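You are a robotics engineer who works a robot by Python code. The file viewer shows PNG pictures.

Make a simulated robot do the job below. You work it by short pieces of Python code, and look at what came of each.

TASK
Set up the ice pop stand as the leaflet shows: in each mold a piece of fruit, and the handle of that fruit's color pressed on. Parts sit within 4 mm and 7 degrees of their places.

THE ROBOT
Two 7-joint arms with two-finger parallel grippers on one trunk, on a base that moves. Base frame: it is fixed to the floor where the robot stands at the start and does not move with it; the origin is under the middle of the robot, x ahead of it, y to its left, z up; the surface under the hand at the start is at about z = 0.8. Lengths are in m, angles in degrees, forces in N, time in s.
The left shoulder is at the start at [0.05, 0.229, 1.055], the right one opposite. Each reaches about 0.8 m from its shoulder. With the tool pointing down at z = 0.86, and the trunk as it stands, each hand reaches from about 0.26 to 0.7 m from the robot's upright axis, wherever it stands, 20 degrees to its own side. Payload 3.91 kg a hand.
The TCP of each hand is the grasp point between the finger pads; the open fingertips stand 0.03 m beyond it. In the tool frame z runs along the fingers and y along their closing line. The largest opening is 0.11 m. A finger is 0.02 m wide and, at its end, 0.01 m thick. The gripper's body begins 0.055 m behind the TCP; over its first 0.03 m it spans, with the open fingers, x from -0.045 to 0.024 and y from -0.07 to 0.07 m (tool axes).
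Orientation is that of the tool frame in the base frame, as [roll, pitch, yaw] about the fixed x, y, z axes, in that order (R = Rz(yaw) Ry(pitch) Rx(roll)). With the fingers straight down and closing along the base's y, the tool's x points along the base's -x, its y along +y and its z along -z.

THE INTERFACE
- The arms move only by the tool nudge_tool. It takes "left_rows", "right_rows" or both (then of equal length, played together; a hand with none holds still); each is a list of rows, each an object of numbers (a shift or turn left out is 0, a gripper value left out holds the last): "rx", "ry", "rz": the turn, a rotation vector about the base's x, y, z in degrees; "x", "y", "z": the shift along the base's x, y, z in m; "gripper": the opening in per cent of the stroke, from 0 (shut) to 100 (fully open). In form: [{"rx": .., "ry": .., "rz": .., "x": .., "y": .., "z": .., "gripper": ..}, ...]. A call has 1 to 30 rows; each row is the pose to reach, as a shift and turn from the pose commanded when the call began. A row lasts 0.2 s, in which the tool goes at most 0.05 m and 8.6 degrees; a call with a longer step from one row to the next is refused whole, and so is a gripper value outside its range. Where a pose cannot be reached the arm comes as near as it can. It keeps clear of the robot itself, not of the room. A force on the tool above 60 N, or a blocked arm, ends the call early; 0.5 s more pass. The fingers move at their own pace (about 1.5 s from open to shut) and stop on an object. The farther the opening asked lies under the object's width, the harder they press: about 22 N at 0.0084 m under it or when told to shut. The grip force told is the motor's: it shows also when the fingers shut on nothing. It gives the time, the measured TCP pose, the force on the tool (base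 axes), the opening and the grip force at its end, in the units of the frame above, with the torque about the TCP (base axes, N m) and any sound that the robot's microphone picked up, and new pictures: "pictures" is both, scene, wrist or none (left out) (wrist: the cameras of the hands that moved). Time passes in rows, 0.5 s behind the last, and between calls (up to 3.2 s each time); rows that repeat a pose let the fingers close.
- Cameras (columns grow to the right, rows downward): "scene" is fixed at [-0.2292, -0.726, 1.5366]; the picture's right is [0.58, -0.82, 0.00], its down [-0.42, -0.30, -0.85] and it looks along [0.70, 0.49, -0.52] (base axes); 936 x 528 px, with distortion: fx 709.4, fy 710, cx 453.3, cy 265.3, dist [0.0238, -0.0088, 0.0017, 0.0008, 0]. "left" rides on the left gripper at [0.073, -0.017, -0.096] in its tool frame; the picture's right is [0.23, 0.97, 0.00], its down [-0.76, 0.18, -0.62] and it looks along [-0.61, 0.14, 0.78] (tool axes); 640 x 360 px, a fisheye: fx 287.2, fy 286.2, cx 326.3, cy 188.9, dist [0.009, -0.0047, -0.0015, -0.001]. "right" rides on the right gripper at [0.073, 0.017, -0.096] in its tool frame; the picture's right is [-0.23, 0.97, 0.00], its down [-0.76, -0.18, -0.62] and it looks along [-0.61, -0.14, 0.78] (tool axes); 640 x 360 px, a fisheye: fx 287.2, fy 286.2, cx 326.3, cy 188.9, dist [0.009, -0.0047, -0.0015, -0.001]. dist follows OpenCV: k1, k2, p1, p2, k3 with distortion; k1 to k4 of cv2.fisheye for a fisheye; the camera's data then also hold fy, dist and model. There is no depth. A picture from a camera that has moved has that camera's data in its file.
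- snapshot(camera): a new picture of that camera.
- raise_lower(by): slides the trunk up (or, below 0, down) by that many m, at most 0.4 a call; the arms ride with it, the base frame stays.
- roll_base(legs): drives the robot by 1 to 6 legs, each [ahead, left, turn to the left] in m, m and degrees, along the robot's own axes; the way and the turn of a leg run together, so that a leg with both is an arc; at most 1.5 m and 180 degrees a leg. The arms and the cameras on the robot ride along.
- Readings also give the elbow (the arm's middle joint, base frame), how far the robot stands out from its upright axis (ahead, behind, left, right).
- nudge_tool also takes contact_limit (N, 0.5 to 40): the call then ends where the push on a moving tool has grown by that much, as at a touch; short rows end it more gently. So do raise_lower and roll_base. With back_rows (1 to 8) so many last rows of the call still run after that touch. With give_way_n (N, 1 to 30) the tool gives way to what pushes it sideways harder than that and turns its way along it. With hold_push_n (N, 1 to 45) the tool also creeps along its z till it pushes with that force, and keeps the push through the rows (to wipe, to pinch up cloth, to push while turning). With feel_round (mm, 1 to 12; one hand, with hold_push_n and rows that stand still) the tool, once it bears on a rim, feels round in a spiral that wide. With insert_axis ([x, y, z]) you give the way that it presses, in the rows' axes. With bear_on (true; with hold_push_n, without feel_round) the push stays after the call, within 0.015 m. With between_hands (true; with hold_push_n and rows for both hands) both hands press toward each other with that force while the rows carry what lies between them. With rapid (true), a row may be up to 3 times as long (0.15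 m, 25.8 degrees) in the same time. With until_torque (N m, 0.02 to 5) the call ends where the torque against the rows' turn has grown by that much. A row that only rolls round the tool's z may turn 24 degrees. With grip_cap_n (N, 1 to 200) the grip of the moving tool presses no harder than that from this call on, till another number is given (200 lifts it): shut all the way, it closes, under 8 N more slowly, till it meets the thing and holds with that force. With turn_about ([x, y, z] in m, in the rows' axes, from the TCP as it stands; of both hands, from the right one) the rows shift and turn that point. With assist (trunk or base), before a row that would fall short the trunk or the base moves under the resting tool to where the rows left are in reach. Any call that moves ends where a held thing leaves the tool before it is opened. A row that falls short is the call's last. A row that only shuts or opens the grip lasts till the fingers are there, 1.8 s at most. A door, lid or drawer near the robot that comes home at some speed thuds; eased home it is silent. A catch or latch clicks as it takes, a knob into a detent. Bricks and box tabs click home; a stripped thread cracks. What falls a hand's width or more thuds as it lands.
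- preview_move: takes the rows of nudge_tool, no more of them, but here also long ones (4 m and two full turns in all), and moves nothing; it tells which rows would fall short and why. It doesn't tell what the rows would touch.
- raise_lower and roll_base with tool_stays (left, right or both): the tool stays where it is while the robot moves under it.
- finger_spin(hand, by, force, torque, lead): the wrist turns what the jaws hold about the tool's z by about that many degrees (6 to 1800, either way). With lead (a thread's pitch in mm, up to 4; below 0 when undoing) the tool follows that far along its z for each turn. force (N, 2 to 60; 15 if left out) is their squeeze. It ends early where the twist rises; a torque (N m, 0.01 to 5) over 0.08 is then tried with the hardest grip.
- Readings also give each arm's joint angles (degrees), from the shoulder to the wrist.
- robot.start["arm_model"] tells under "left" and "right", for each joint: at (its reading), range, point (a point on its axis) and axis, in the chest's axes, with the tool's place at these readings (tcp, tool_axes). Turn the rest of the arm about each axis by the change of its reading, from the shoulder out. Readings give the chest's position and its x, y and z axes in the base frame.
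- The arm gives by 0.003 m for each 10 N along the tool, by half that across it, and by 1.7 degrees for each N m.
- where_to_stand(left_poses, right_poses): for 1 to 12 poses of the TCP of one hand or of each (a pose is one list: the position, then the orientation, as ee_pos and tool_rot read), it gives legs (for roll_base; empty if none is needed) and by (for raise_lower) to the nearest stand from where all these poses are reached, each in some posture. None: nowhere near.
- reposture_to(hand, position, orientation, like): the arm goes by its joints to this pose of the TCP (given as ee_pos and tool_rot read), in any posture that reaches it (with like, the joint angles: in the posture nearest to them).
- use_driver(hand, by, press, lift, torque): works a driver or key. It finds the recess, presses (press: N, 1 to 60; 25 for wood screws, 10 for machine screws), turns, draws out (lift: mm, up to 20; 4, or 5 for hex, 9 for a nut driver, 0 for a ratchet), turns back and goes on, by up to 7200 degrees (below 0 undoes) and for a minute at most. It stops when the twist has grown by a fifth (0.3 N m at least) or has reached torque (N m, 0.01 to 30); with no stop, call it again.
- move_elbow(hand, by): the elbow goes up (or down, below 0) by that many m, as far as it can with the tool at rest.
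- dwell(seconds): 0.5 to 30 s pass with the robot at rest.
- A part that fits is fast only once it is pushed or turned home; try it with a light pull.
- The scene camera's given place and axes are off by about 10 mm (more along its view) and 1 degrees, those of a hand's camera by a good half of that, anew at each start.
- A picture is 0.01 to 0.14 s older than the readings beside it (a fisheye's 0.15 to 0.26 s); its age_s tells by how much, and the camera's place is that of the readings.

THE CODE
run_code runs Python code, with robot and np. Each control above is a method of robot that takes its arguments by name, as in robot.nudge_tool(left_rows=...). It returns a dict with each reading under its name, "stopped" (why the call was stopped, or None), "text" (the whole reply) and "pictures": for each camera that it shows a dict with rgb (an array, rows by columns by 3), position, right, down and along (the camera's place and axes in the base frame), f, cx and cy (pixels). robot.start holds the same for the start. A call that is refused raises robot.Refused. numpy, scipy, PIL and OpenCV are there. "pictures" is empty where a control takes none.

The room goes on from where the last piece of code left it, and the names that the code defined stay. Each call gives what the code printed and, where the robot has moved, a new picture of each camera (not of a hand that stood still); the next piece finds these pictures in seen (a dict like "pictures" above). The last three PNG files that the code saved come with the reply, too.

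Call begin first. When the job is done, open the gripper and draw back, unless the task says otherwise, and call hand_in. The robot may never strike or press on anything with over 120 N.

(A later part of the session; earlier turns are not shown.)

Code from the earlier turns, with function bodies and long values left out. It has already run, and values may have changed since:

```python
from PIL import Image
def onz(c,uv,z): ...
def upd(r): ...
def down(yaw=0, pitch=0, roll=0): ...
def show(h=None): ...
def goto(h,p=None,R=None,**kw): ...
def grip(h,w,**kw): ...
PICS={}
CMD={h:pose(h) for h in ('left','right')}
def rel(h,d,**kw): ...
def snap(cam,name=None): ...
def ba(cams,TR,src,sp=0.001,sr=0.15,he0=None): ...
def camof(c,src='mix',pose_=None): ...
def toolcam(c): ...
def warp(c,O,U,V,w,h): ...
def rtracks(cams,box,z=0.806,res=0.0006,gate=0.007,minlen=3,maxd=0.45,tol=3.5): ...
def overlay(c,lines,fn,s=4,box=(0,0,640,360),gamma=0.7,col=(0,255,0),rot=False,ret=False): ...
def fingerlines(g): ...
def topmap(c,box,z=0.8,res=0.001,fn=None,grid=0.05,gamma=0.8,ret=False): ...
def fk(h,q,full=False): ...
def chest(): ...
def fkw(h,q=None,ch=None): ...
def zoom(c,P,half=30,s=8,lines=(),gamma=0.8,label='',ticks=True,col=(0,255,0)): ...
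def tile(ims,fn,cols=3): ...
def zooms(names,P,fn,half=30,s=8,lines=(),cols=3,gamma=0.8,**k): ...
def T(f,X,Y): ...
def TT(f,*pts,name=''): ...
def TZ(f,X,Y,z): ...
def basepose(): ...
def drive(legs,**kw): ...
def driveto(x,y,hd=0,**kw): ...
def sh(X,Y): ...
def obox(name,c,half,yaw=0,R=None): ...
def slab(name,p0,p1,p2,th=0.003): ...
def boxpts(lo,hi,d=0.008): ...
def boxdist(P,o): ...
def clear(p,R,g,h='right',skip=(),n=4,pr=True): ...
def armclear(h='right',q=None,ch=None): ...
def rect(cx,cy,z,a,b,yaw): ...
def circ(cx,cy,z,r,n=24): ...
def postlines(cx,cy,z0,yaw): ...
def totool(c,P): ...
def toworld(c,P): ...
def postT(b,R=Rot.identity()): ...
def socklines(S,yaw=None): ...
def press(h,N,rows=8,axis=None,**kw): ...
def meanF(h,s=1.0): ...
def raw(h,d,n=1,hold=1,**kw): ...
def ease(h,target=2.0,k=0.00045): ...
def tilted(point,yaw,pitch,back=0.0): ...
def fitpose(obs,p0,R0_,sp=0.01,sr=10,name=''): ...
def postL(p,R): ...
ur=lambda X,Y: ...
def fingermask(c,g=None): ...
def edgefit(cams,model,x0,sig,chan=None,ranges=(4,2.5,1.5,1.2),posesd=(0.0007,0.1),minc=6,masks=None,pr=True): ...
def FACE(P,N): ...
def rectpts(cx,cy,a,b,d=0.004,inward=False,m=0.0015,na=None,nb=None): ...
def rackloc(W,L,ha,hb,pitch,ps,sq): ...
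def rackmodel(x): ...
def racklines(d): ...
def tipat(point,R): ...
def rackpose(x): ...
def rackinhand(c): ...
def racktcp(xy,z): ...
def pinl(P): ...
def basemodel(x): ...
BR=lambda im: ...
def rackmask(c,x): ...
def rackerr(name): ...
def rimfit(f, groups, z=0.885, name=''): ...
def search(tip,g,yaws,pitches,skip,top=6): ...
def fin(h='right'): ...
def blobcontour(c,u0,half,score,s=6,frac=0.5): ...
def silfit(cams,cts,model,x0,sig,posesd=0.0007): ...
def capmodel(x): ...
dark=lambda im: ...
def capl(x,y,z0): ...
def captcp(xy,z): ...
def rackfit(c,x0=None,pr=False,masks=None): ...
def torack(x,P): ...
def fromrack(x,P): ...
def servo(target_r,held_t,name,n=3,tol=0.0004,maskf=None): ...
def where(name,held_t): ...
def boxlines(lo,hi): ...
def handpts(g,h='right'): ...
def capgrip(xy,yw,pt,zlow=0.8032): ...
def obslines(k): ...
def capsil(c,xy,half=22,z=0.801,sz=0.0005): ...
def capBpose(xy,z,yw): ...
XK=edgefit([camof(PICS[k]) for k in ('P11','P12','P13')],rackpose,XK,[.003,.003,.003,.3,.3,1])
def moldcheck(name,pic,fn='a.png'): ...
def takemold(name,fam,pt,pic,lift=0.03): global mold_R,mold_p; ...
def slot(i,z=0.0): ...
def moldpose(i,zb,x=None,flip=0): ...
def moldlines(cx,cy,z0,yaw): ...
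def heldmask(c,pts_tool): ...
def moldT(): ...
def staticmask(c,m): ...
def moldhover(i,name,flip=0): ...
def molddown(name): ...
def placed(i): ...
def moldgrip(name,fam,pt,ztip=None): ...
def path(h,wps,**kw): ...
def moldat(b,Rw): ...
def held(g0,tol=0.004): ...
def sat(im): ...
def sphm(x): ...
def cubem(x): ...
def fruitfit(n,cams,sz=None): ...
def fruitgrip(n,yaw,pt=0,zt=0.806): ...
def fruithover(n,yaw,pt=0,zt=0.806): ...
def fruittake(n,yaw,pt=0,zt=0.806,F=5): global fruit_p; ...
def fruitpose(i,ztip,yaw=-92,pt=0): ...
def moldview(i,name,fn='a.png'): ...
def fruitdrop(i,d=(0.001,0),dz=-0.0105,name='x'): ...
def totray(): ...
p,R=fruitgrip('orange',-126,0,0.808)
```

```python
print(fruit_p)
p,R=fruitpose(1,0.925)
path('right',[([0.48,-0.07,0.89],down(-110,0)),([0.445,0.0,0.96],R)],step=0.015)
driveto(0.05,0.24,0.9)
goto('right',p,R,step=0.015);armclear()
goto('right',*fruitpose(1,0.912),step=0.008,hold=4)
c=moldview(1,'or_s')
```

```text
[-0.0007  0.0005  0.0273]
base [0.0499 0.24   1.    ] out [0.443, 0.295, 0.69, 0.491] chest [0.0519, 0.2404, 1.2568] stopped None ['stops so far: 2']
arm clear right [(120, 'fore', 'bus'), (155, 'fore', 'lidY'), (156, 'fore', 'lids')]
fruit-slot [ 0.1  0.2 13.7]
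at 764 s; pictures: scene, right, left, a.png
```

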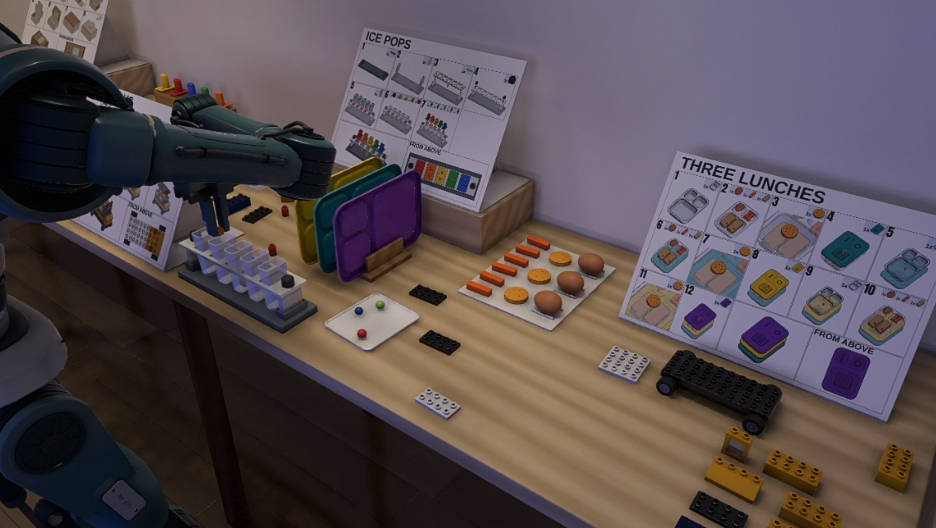

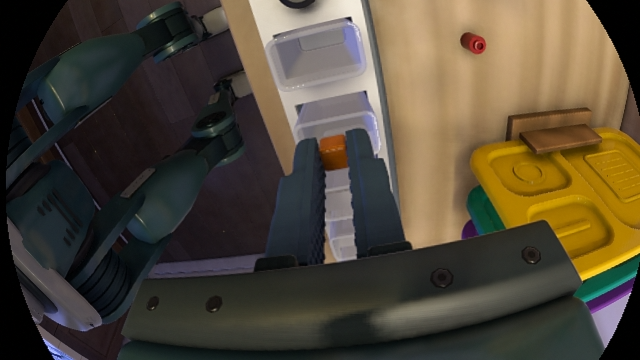

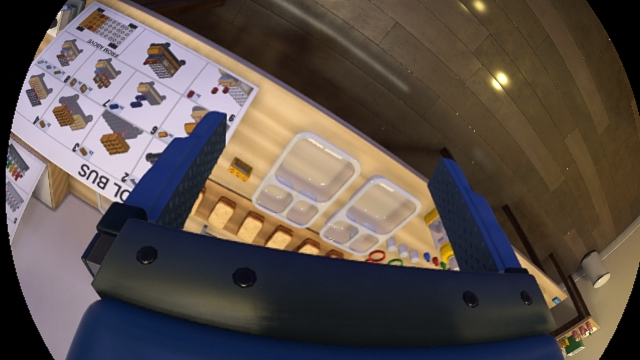

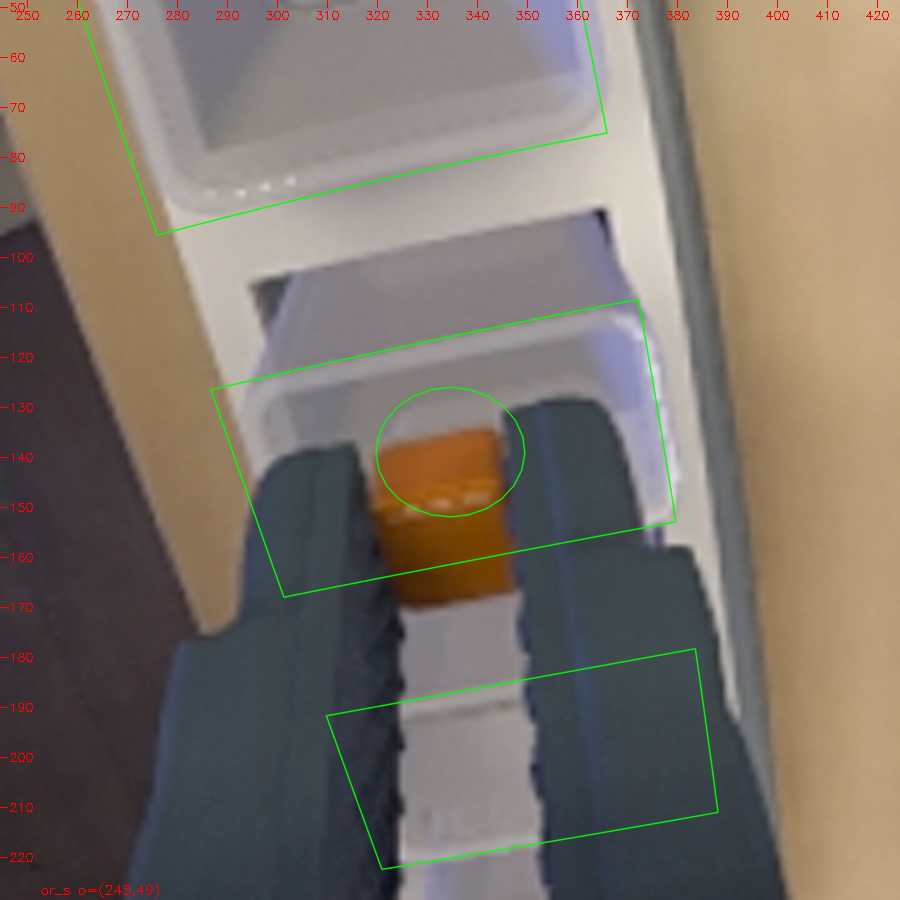

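```python
fruitdrop(1,d=(0.001,-0.0003),dz=-0.0098,name='or')
Image.open('a.png').save('b.png')
totray()
p,R=fruitgrip('red',-6,0,0.8068);clear(p,R,0.026,skip=('fred','table'))
fruithover('red',-6,zt=0.8068)
fruittake('red',-6,zt=0.8068)
```

```text
right pos [0.4422 0.2526 0.9327] rot [-179.8, -0.2, 88.0] F [0.0, -0.9, -0.2] T [-0.02, 0.01, 0.01] gap 0.0223 gf 0.0 q [66.6, 14.8, -87.8, 96.6, -112.7, 88.5, -5.7] el [0.3851, -0.0458, 1.1385]
  t 766.2 stopped: None ["right joints allow a turn about the tool's z of: [200.0, -170.0]", 'stops so far: 2']
right pos [0.4422 0.2527 0.9327] rot [-179.8, -0.2, 88.0] F [0.4, 0.7, 0.6] T [0.0, -0.03, -0.02] gap 0.0223 gf 0.0 q [66.6, 14.8, -87.8, 96.6, -112.7, 88.5, -5.7] el [0.3851, -0.0458, 1.1385]
  t 767.0 stopped: None ['stops so far: 2']
clear mm [(5, 'finger', 'trN'), (6, 'finger', 'trR'), (32, 'finger', 'fblue'), (47, 'finger', 'trL')]
arm clear right [(113, 'fore', 'lidP'), (120, 'fore', 'lids'), (154, 'fore', 'postR')]
sil [ 0.4619 -0.0604  0.8115  0.0078] med px 0.17
tip - fruit [-0.   0.2 20.6]
move [  0.   -0.4 -25.3]
right pos [ 0.4608 -0.0604  0.8369] rot [-179.6, 0.0, 174.0] F [0.2, 0.5, 0.4] T [-0.01, -0.03, 0.0] gap 0.015 gf 5.6 q [58.0, 58.2, -91.1, 97.8, -112.3, 65.2, -128.4] el [0.2605, -0.2404, 1.1586]
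  t 781.5 stopped: None ["right joints allow a turn about the tool's z of: [310.0, -40.0]", 'stops so far: 2']
right pos [ 0.4616 -0.0609  0.8567] rot [-179.6, 0.0, 173.9] F [0.6, -0.3, -0.7] T [-0.03, -0.02, 0.02] gap 0.015 gf 5.7 q [59.6, 59.7, -90.2, 100.5, -111.3, 67.6, -128.1] el [0.2562, -0.245, 1.1712]
  t 783.3 stopped: None ["right joints allow a turn about the tool's z of: [310.0, -40.0]", 'stops so far: 2']
at 783 s; pictures: scene, right, b.png, a.png
```

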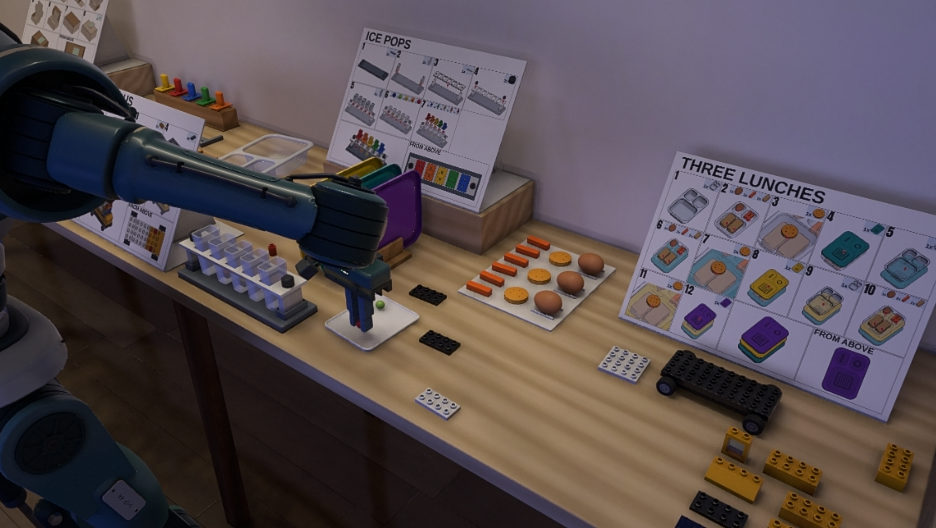

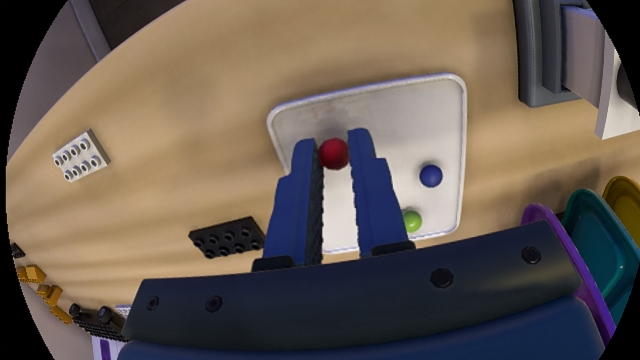

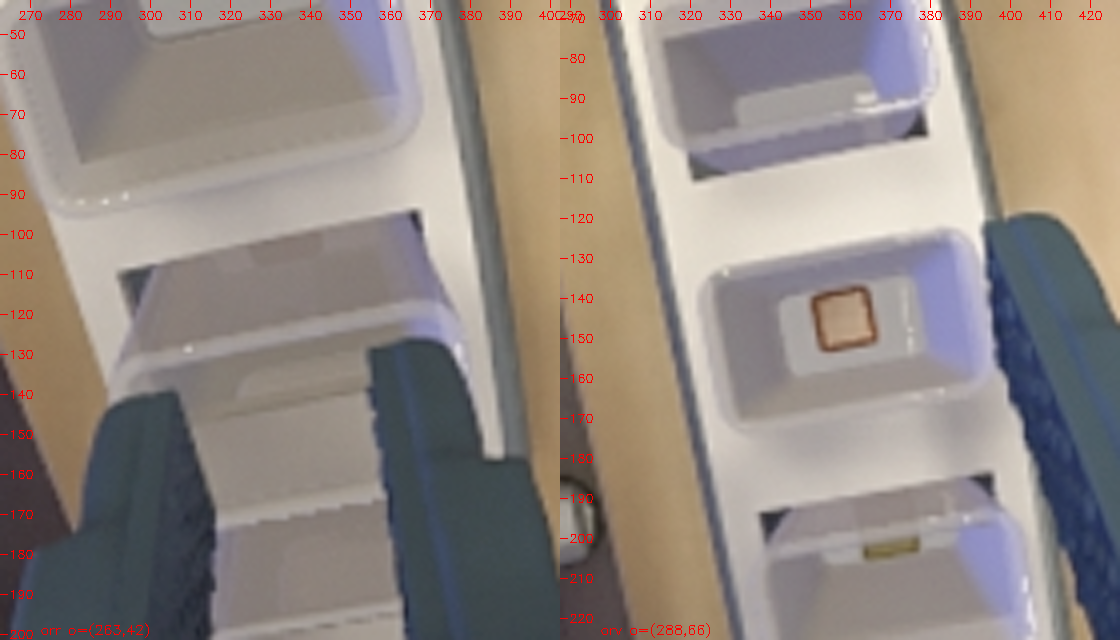

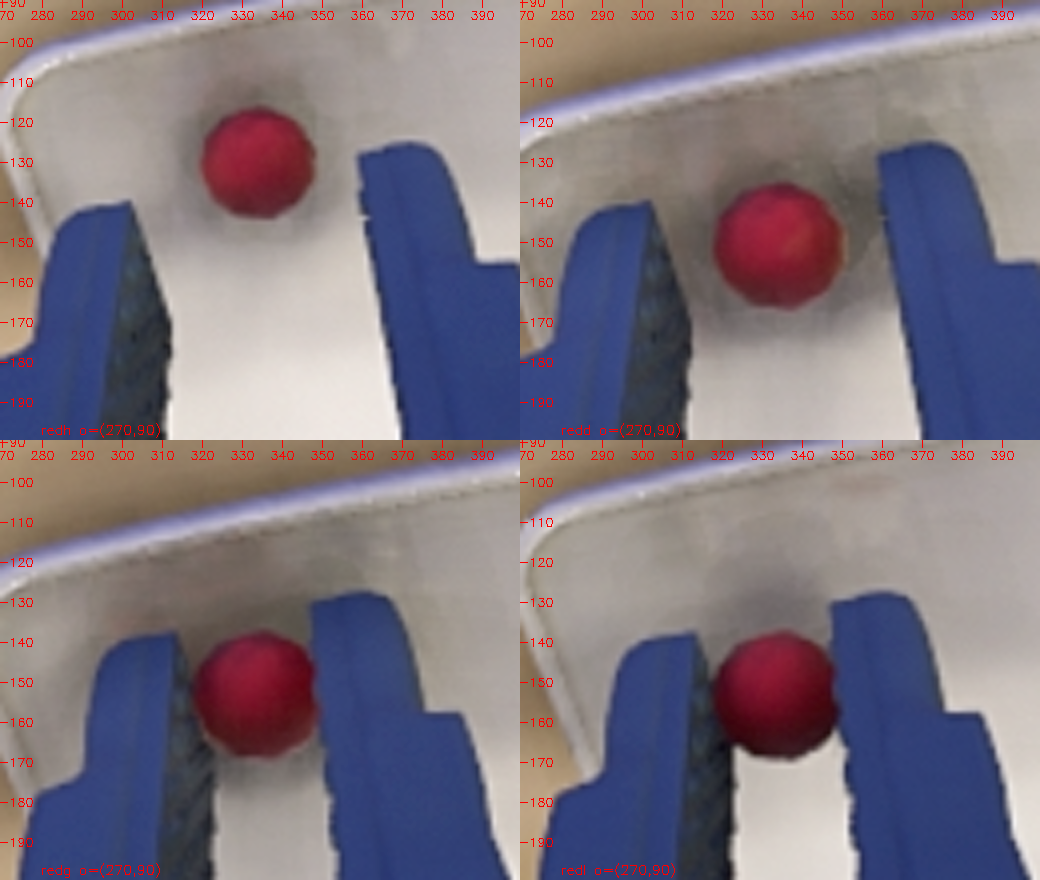

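```python
print(fruit_p)
p,R=fruitpose(2,0.925)
path('right',[([0.46,-0.06,0.89],down(-30,0)),([0.445,-0.02,0.96],R)],step=0.015)
goto('right',p,R,step=0.015);armclear()
goto('right',*fruitpose(2,0.912),step=0.008,hold=4);clear(*CMD['right'],0.015,skip=('m2',))
c=moldview(2,'red_s')
```

```text
[-0.0005  0.0005  0.0247]
arm clear right [(91, 'fore', 'bus'), (156, 'fore', 'lidY'), (157, 'fore', 'lids')]
clear mm [(25, 'finger', 'm1'), (30, 'finger', 'postL'), (35, 'camera', 'bus'), (41, 'finger', 'rack')]
fruit-slot [-0.5  0.  17.7]
at 793 s; pictures: scene, right, a.png
```

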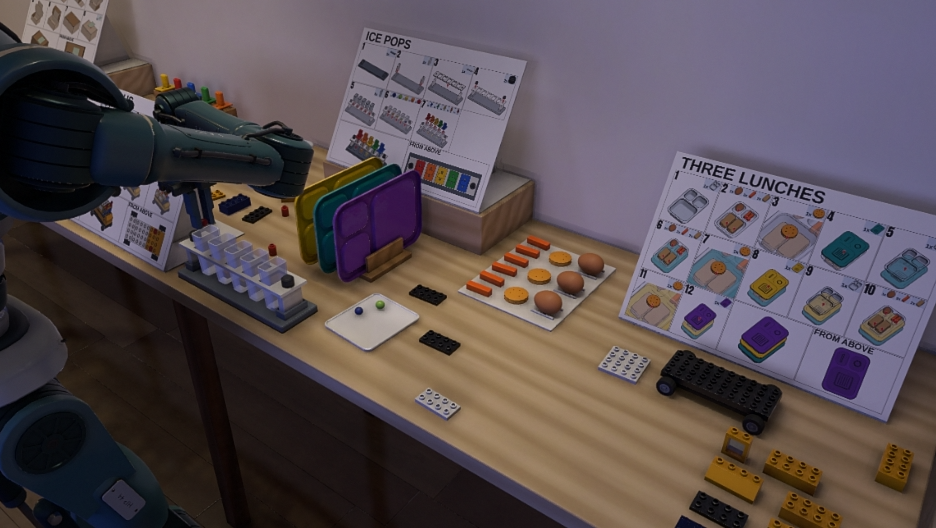

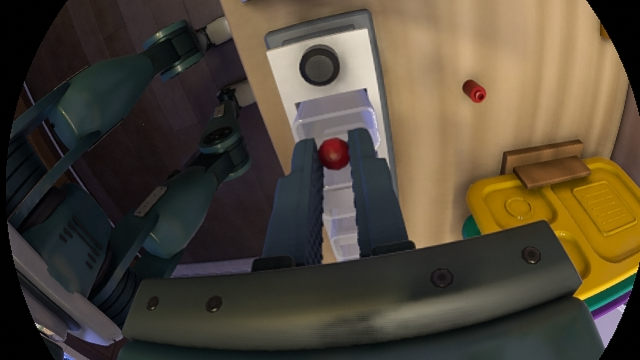

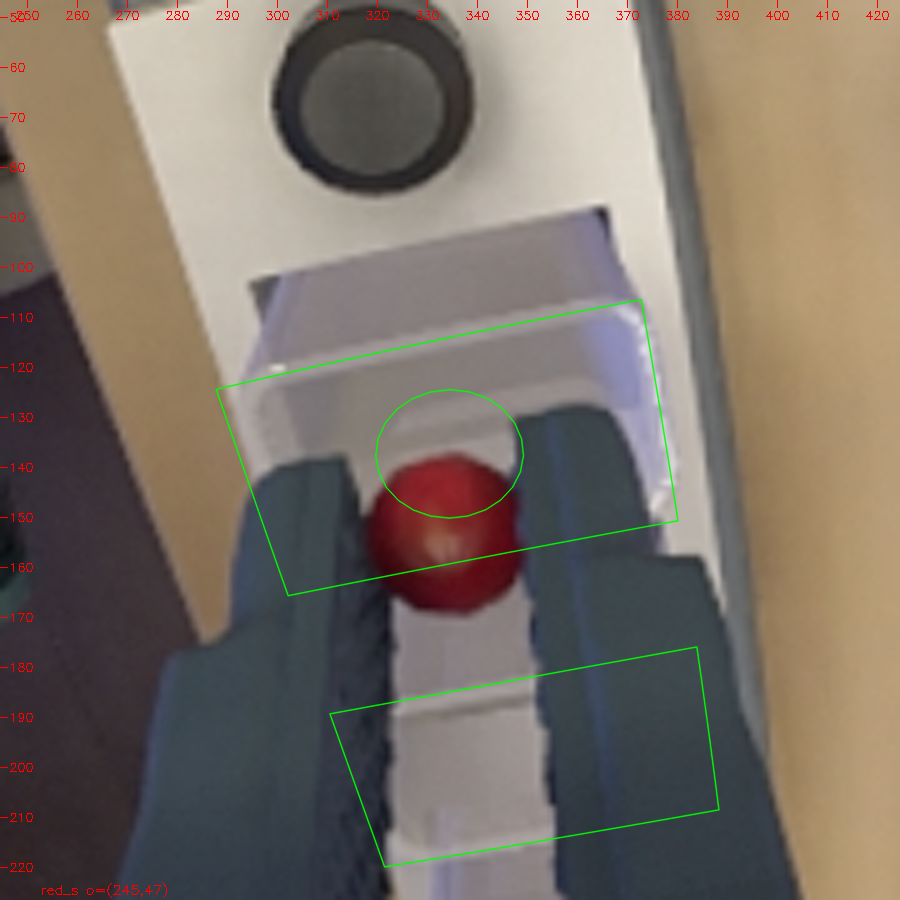

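```python
fruitdrop(2,d=(0.001,0.0005),dz=-0.0115,name='red')
Image.open('a.png').save('b.png')
totray()
p,R=fruitgrip('green',-6,0,0.8068);clear(p,R,0.026,skip=('fgreen','table'),n=6)
fruithover('green',-6,zt=0.8068)
fruittake('green',-6,zt=0.8068)
```

```text
right pos [0.4451 0.2978 0.9313] rot [-179.8, 0.2, 88.1] F [-0.2, 0.3, -0.7] T [-0.01, 0.03, -0.03] gap 0.0238 gf 0.0 q [64.6, 5.9, -85.6, 88.3, -115.2, 90.9, -6.1] el [0.3857, 0.0022, 1.1275]
  t 795.5 stopped: None ["right joints allow a turn about the tool's z of: [200.0, -170.0]", 'stops so far: 2']
right pos [0.4451 0.2979 0.9313] rot [-179.8, 0.1, 88.1] F [-0.4, -0.3, 0.0] T [-0.01, 0.0, 0.0] gap 0.0238 gf 0.1 q [64.6, 5.9, -85.6, 88.3, -115.2, 90.9, -6.1] el [0.3857, 0.0022, 1.1275]
  t 796.3 stopped: None ['stops so far: 2']
clear mm [(10, 'finger', 'trL'), (12, 'finger', 'trF'), (20, 'finger', 'fblue'), (37, 'housing', 'lidP'), (43, 'finger', 'trR'), (45, 'wrist', 'lidP')]
arm clear right [(66, 'fore', 'lidP'), (74, 'fore', 'lids'), (150, 'fore', 'lidY')]
sil [ 0.5435 -0.0317  0.8119  0.0078] med px 0.22
tip - fruit [ 2.  -1.2 20.5]
move [ -2.1   1.2 -25.6]
right pos [ 0.543  -0.0309  0.8373] rot [-180.0, 0.0, 173.9] F [-0.5, -0.3, -0.3] T [0.01, 0.02, -0.04] gap 0.0156 gf 3.9 q [59.3, 44.3, -85.3, 78.7, -108.8, 69.6, -136.1] el [0.3084, -0.1866, 1.1392]
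  t 810.5 stopped: None ["right joints allow a turn about the tool's z of: [340.0, -30.0]", 'stops so far: 2']
right pos [ 0.5406 -0.031   0.8561] rot [-180.0, 0.0, 173.9] F [1.1, 0.2, 0.2] T [0.04, -0.02, -0.01] gap 0.0156 gf 3.9 q [60.9, 45.9, -84.7, 81.9, -108.2, 71.9, -135.1] el [0.3089, -0.1934, 1.1453]
  t 812.3 stopped: None ["right joints allow a turn about the tool's z of: [340.0, -40.0]", 'stops so far: 2']
at 812 s; pictures: scene, right, b.png, a.png
```

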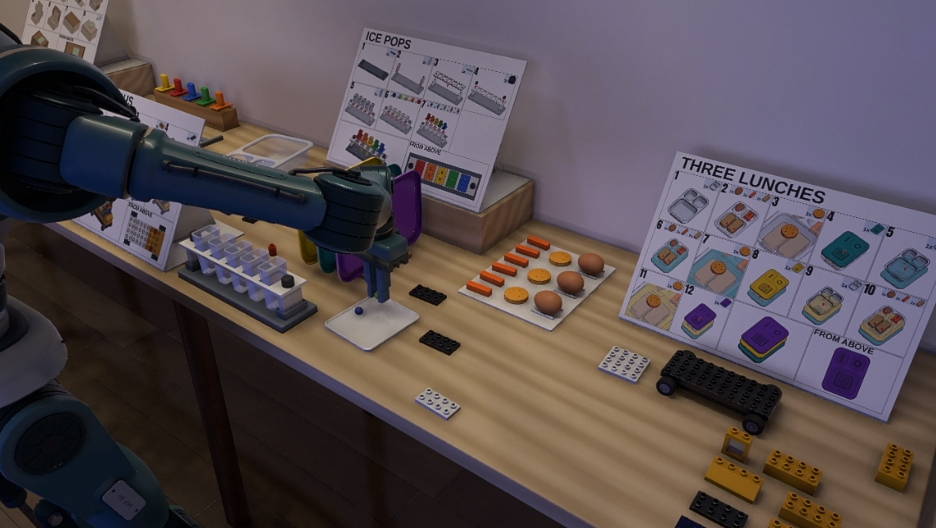

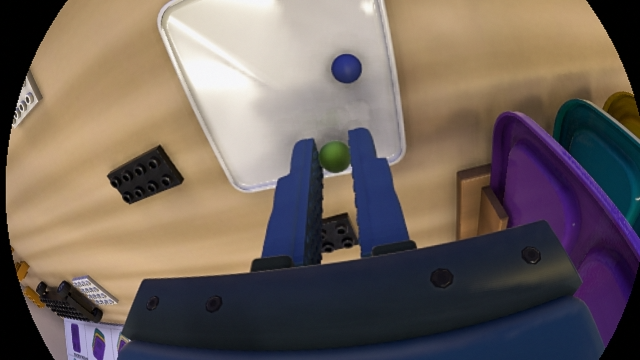

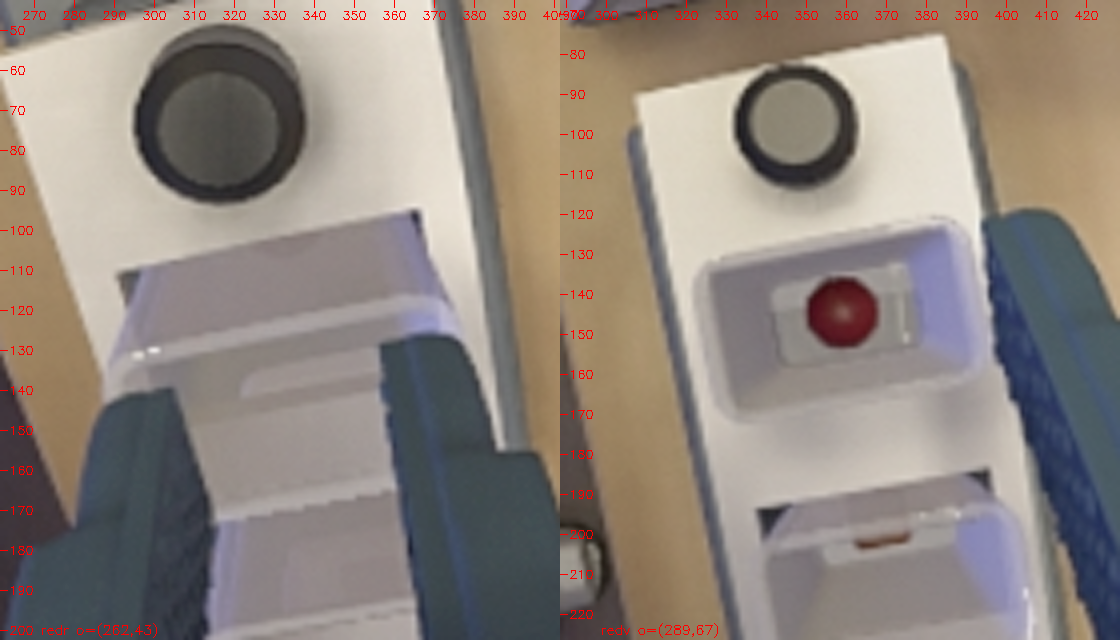

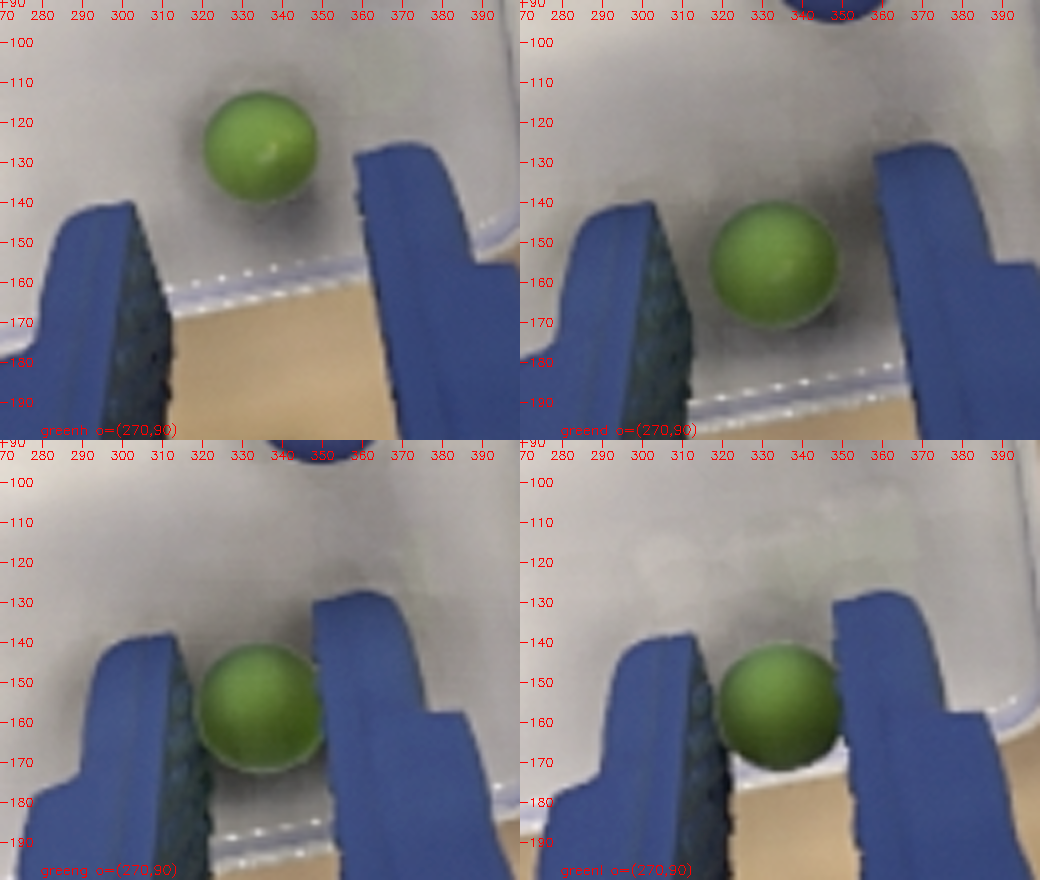

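```python
print(fruit_p)
tc=toolcam(camof(PICS['greenl']))
print(onz(tc,(334.3,153),0.0247),onz(tc,(335.3,156.3),0.0247))
fruit_p=np.array(onz(tc,(335.3,156.3),0.0247))
p,R=fruitpose(-1,0.925)
path('right',[([0.48,-0.04,0.88],down(-10,0)),([0.455,-0.04,0.92],down(-45,0)),([0.445,-0.02,0.96],R)],step=0.015)
goto('right',p,R,step=0.015);armclear()
goto('right',*fruitpose(-1,0.912),step=0.008,hold=4)
c=moldview(-1,'gr_s')
```

```text
[-0.0005  0.0005  0.0248]
[0.0006 0.0004 0.0247] [-0.0014  0.0005  0.0247]
arm clear right [(148, 'fore', 'lidY'), (148, 'fore', 'lids'), (156, 'fore', 'lidP')]
fruit-slot [ 0.1 -0.5 16.3]
at 821 s; pictures: scene, right, a.png
```

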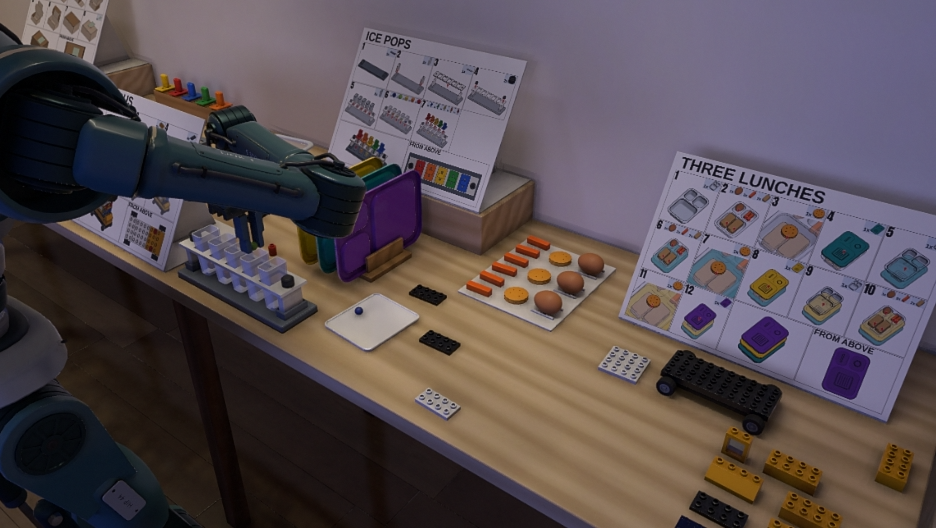

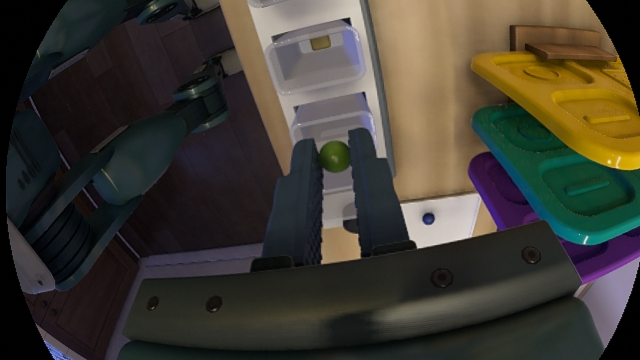

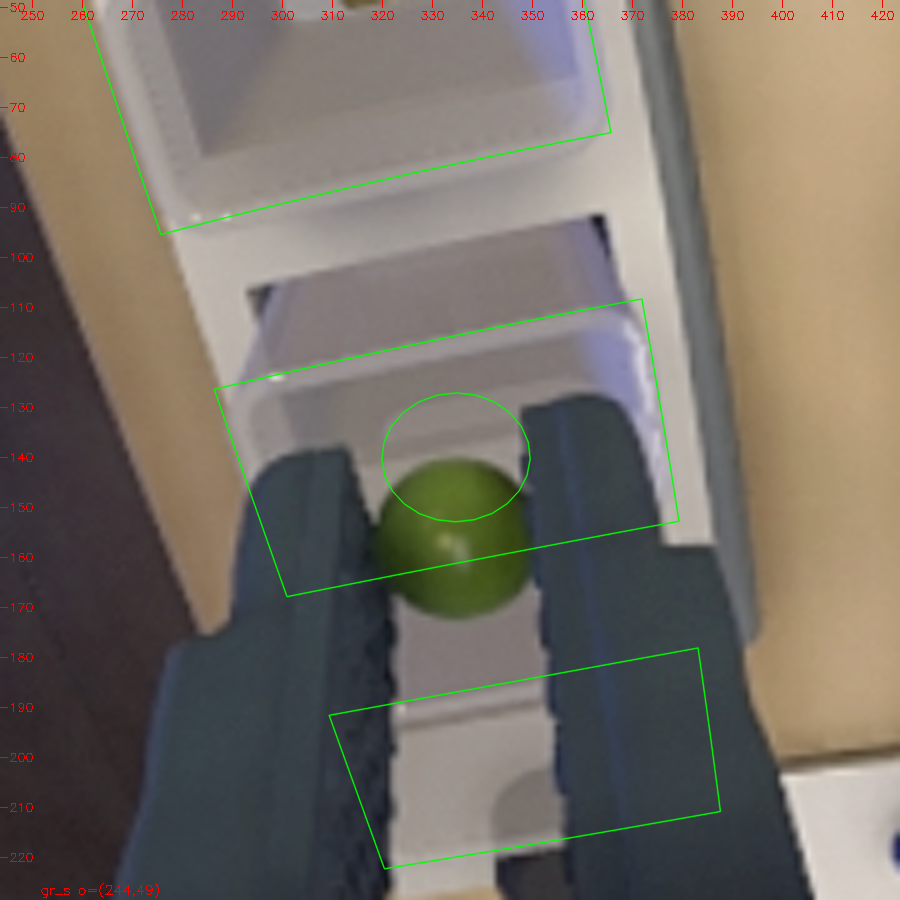

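```python
fruitdrop(-1,d=(0.0,0.0),dz=-0.010,name='gr')
for yw,pt in ((-88,-10),(-80,-8),(-75,-8),(-70,0),(-60,0),(-85,-15)):
    p,R=fruitgrip('blue',yw,pt,0.806);print(yw,pt,end=' ');clear(p,R,0.024,skip=('fblue','table'),n=3)
```

```text
right pos [0.4401 0.1609 0.9327] rot [180.0, -0.2, 88.2] F [0.4, -0.3, -0.1] T [0.0, -0.03, 0.02] gap 0.0243 gf 0.1 q [60.5, 30.8, -81.0, 108.2, -115.9, 91.3, -12.3] el [0.3475, -0.1266, 1.1237]
  t 823.3 stopped: None ["right joints allow a turn about the tool's z of: [200.0, -160.0]", 'heard: thud', 'stops so far: 2']
right pos [0.4401 0.1609 0.9327] rot [180.0, -0.2, 88.2] F [-0.2, 0.0, 0.5] T [-0.01, 0.01, -0.01] gap 0.0243 gf 0.1 q [60.5, 30.8, -81.0, 108.2, -115.9, 91.3, -12.3] el [0.3475, -0.1266, 1.1237]
  t 824.1 stopped: None ['stops so far: 2']
-88 -10 clear mm [(6, 'camera', 'lidP'), (6, 'finger', 'trL'), (9, 'camera', 'lids')]
-80 -8 clear mm [(3, 'finger', 'trL'), (16, 'camera', 'lidP'), (18, 'camera', 'lids')]
-75 -8 clear mm [(2, 'finger', 'trL'), (21, 'camera', 'lidP'), (24, 'camera', 'lids')]
-70 0 clear mm [(-1, 'finger', 'trL'), (28, 'camera', 'lidP'), (30, 'camera', 'lids')]
-60 0 clear mm [(-1, 'finger', 'trL'), (26, 'housing', 'lidP'), (32, 'finger', 'trN')]
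-85 -15 clear mm [(6, 'finger', 'trL'), (12, 'camera', 'lidP'), (20, 'camera', 'lids')]
at 827 s; pictures: scene, right, a.png
```

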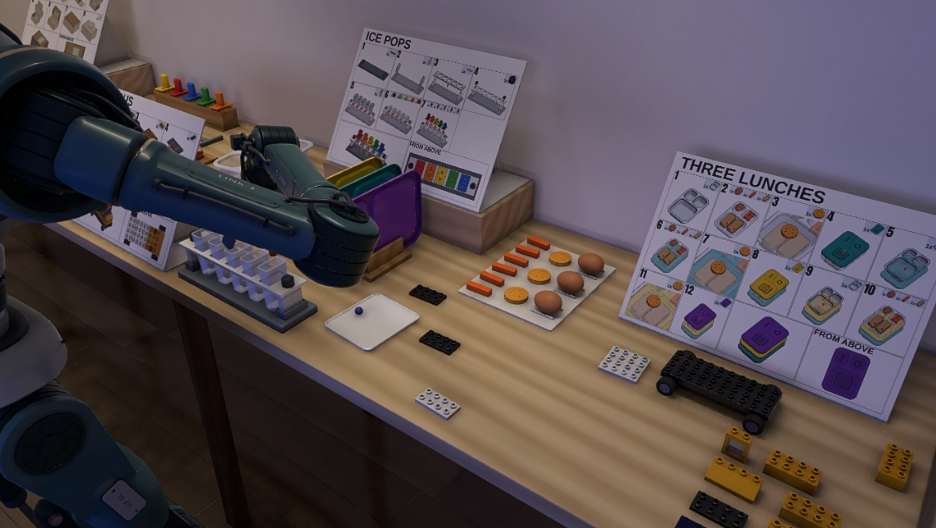

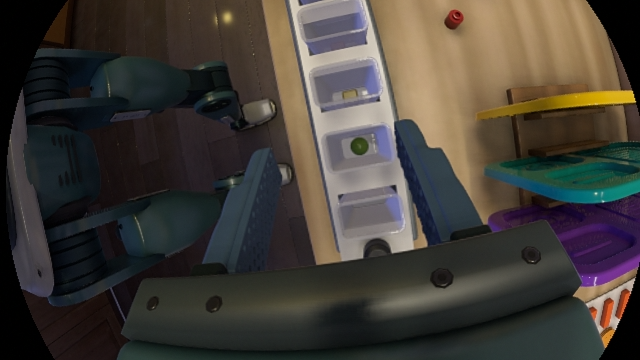

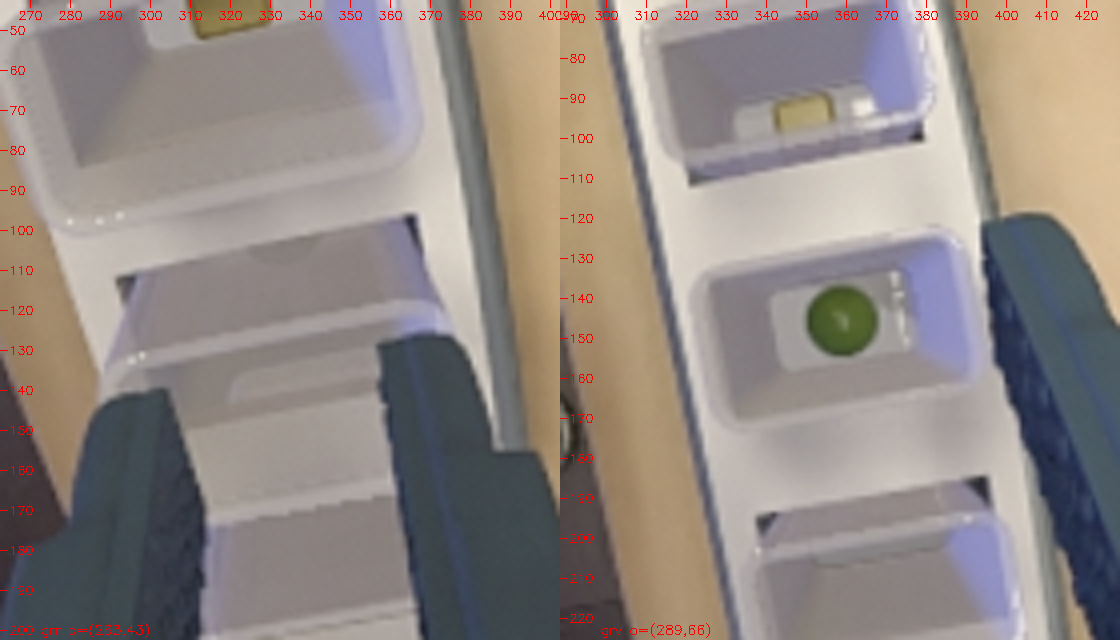

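```python
path('right',[([0.44,0.12,0.98],down(-85,-15)),([0.46,-0.03,0.98],down(-74,-5))],step=0.03)
p,R=fruitgrip('blue',-74,-5,0.8058);clear(p,R,0.024,skip=('fblue','table'),n=4)
fruithover('blue',-74,-5,zt=0.8058)
fruittake('blue',-74,-5,zt=0.8058)
```

```text
clear mm [(1, 'finger', 'trL'), (22, 'camera', 'lidP'), (25, 'camera', 'lids'), (32, 'finger', 'trN')]
arm clear right [(71, 'fore', 'lidP'), (79, 'fore', 'lids'), (146, 'fore', 'postR')]
sil [ 0.5078 -0.0133  0.8112  0.0071] med px 0.1
tip - fruit [ 0.6 -0.3 21.7]
move [ -0.7   0.4 -26.2]
right pos [ 0.5069 -0.0151  0.8363] rot [-179.9, -5.3, 106.0] F [0.7, 0.7, 0.2] T [-0.01, -0.02, -0.01] gap 0.0143 gf 4.1 q [52.5, 47.9, -78.0, 86.6, -109.0, 70.5, -67.1] el [0.2842, -0.2007, 1.1232]
  t 835.4 stopped: None ["right joints allow a turn about the tool's z of: [270.0, -100.0]", 'stops so far: 2']
right pos [ 0.5079 -0.0144  0.8569] rot [-179.9, -5.2, 106.0] F [-0.1, -1.1, -0.5] T [0.01, -0.01, 0.0] gap 0.0143 gf 4.3 q [54.0, 49.4, -77.3, 89.5, -108.2, 72.8, -66.1] el [0.2862, -0.2079, 1.1315]
  t 837.2 stopped: None ["right joints allow a turn about the tool's z of: [270.0, -100.0]", 'stops so far: 2']
at 837 s; pictures: scene, right, a.png
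```

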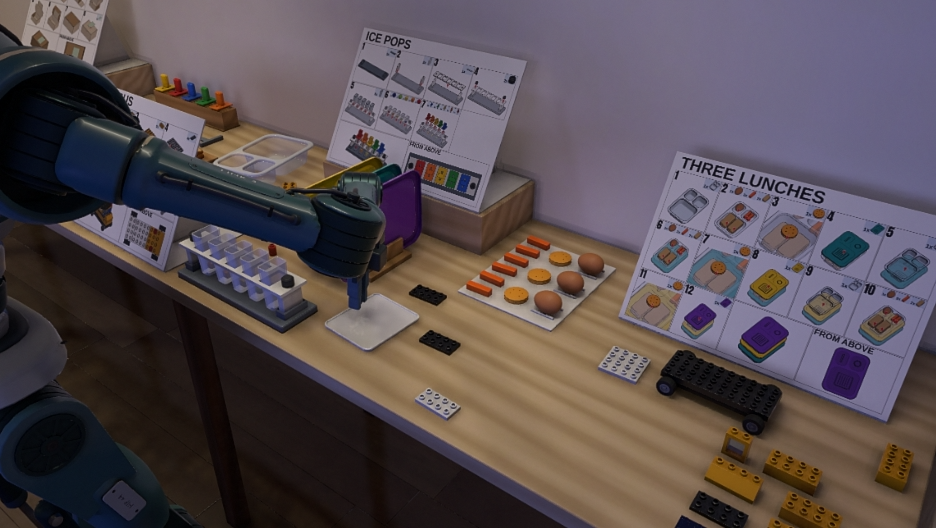

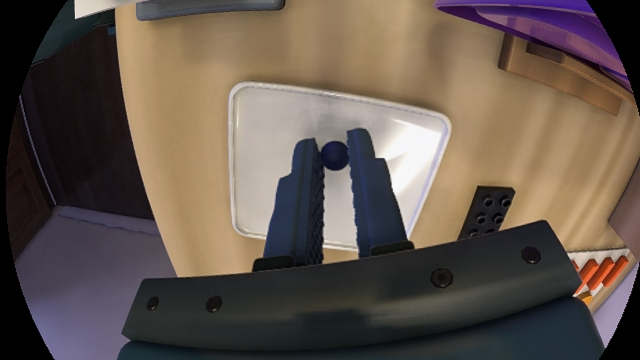

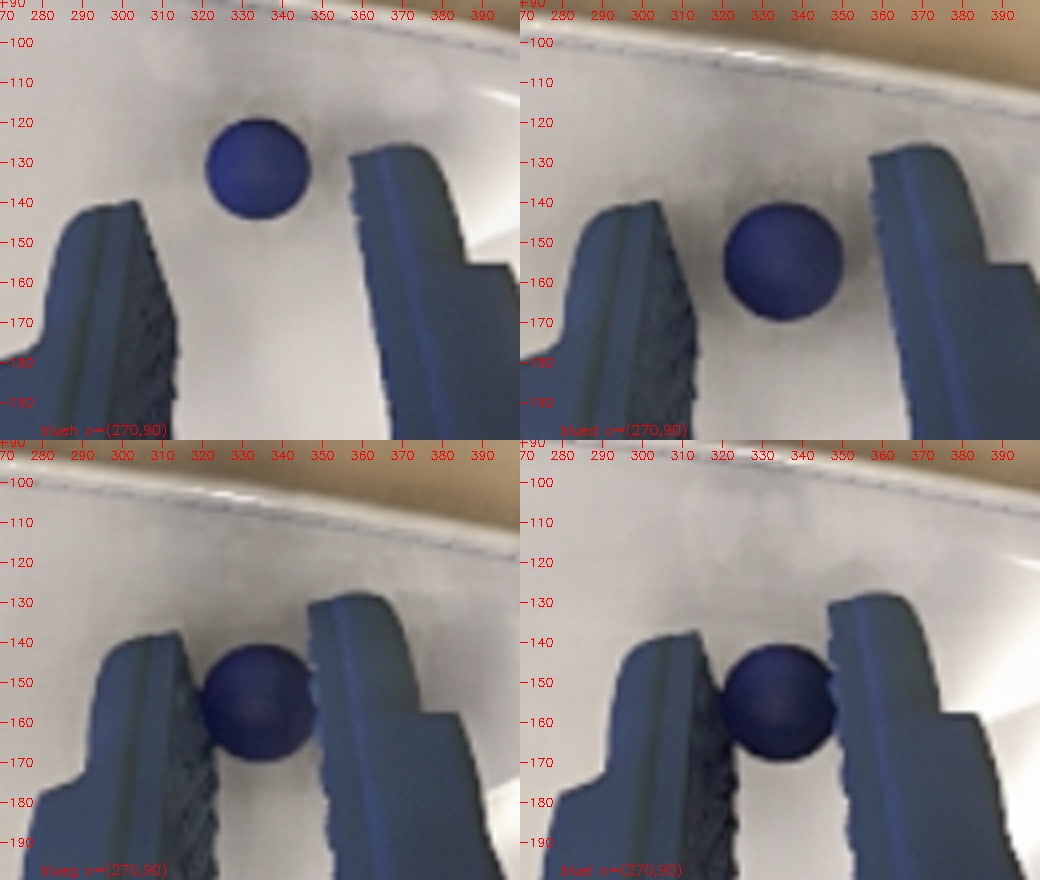

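```python
print(fruit_p)
fruit_p=np.array(onz(tc,(334.7,155.2),0.025));print(fruit_p)
p,R=fruitpose(-2,0.925)
path('right',[([0.47,-0.03,0.88],down(-78,-5)),([0.445,-0.02,0.96],R)],step=0.015)
goto('right',p,R,step=0.015);armclear()
goto('right',*fruitpose(-2,0.912),step=0.008,hold=4)
c=moldview(-2,'bl_s')
```

```text
[-0.001   0.0005  0.0246]
[-0.0009  0.0003  0.025 ]
arm clear right [(148, 'fore', 'lids'), (151, 'fore', 'lidP'), (154, 'fore', 'lidY')]
fruit-slot [-1.3 -0.2 17.1]
at 844 s; pictures: scene, right, a.png
```

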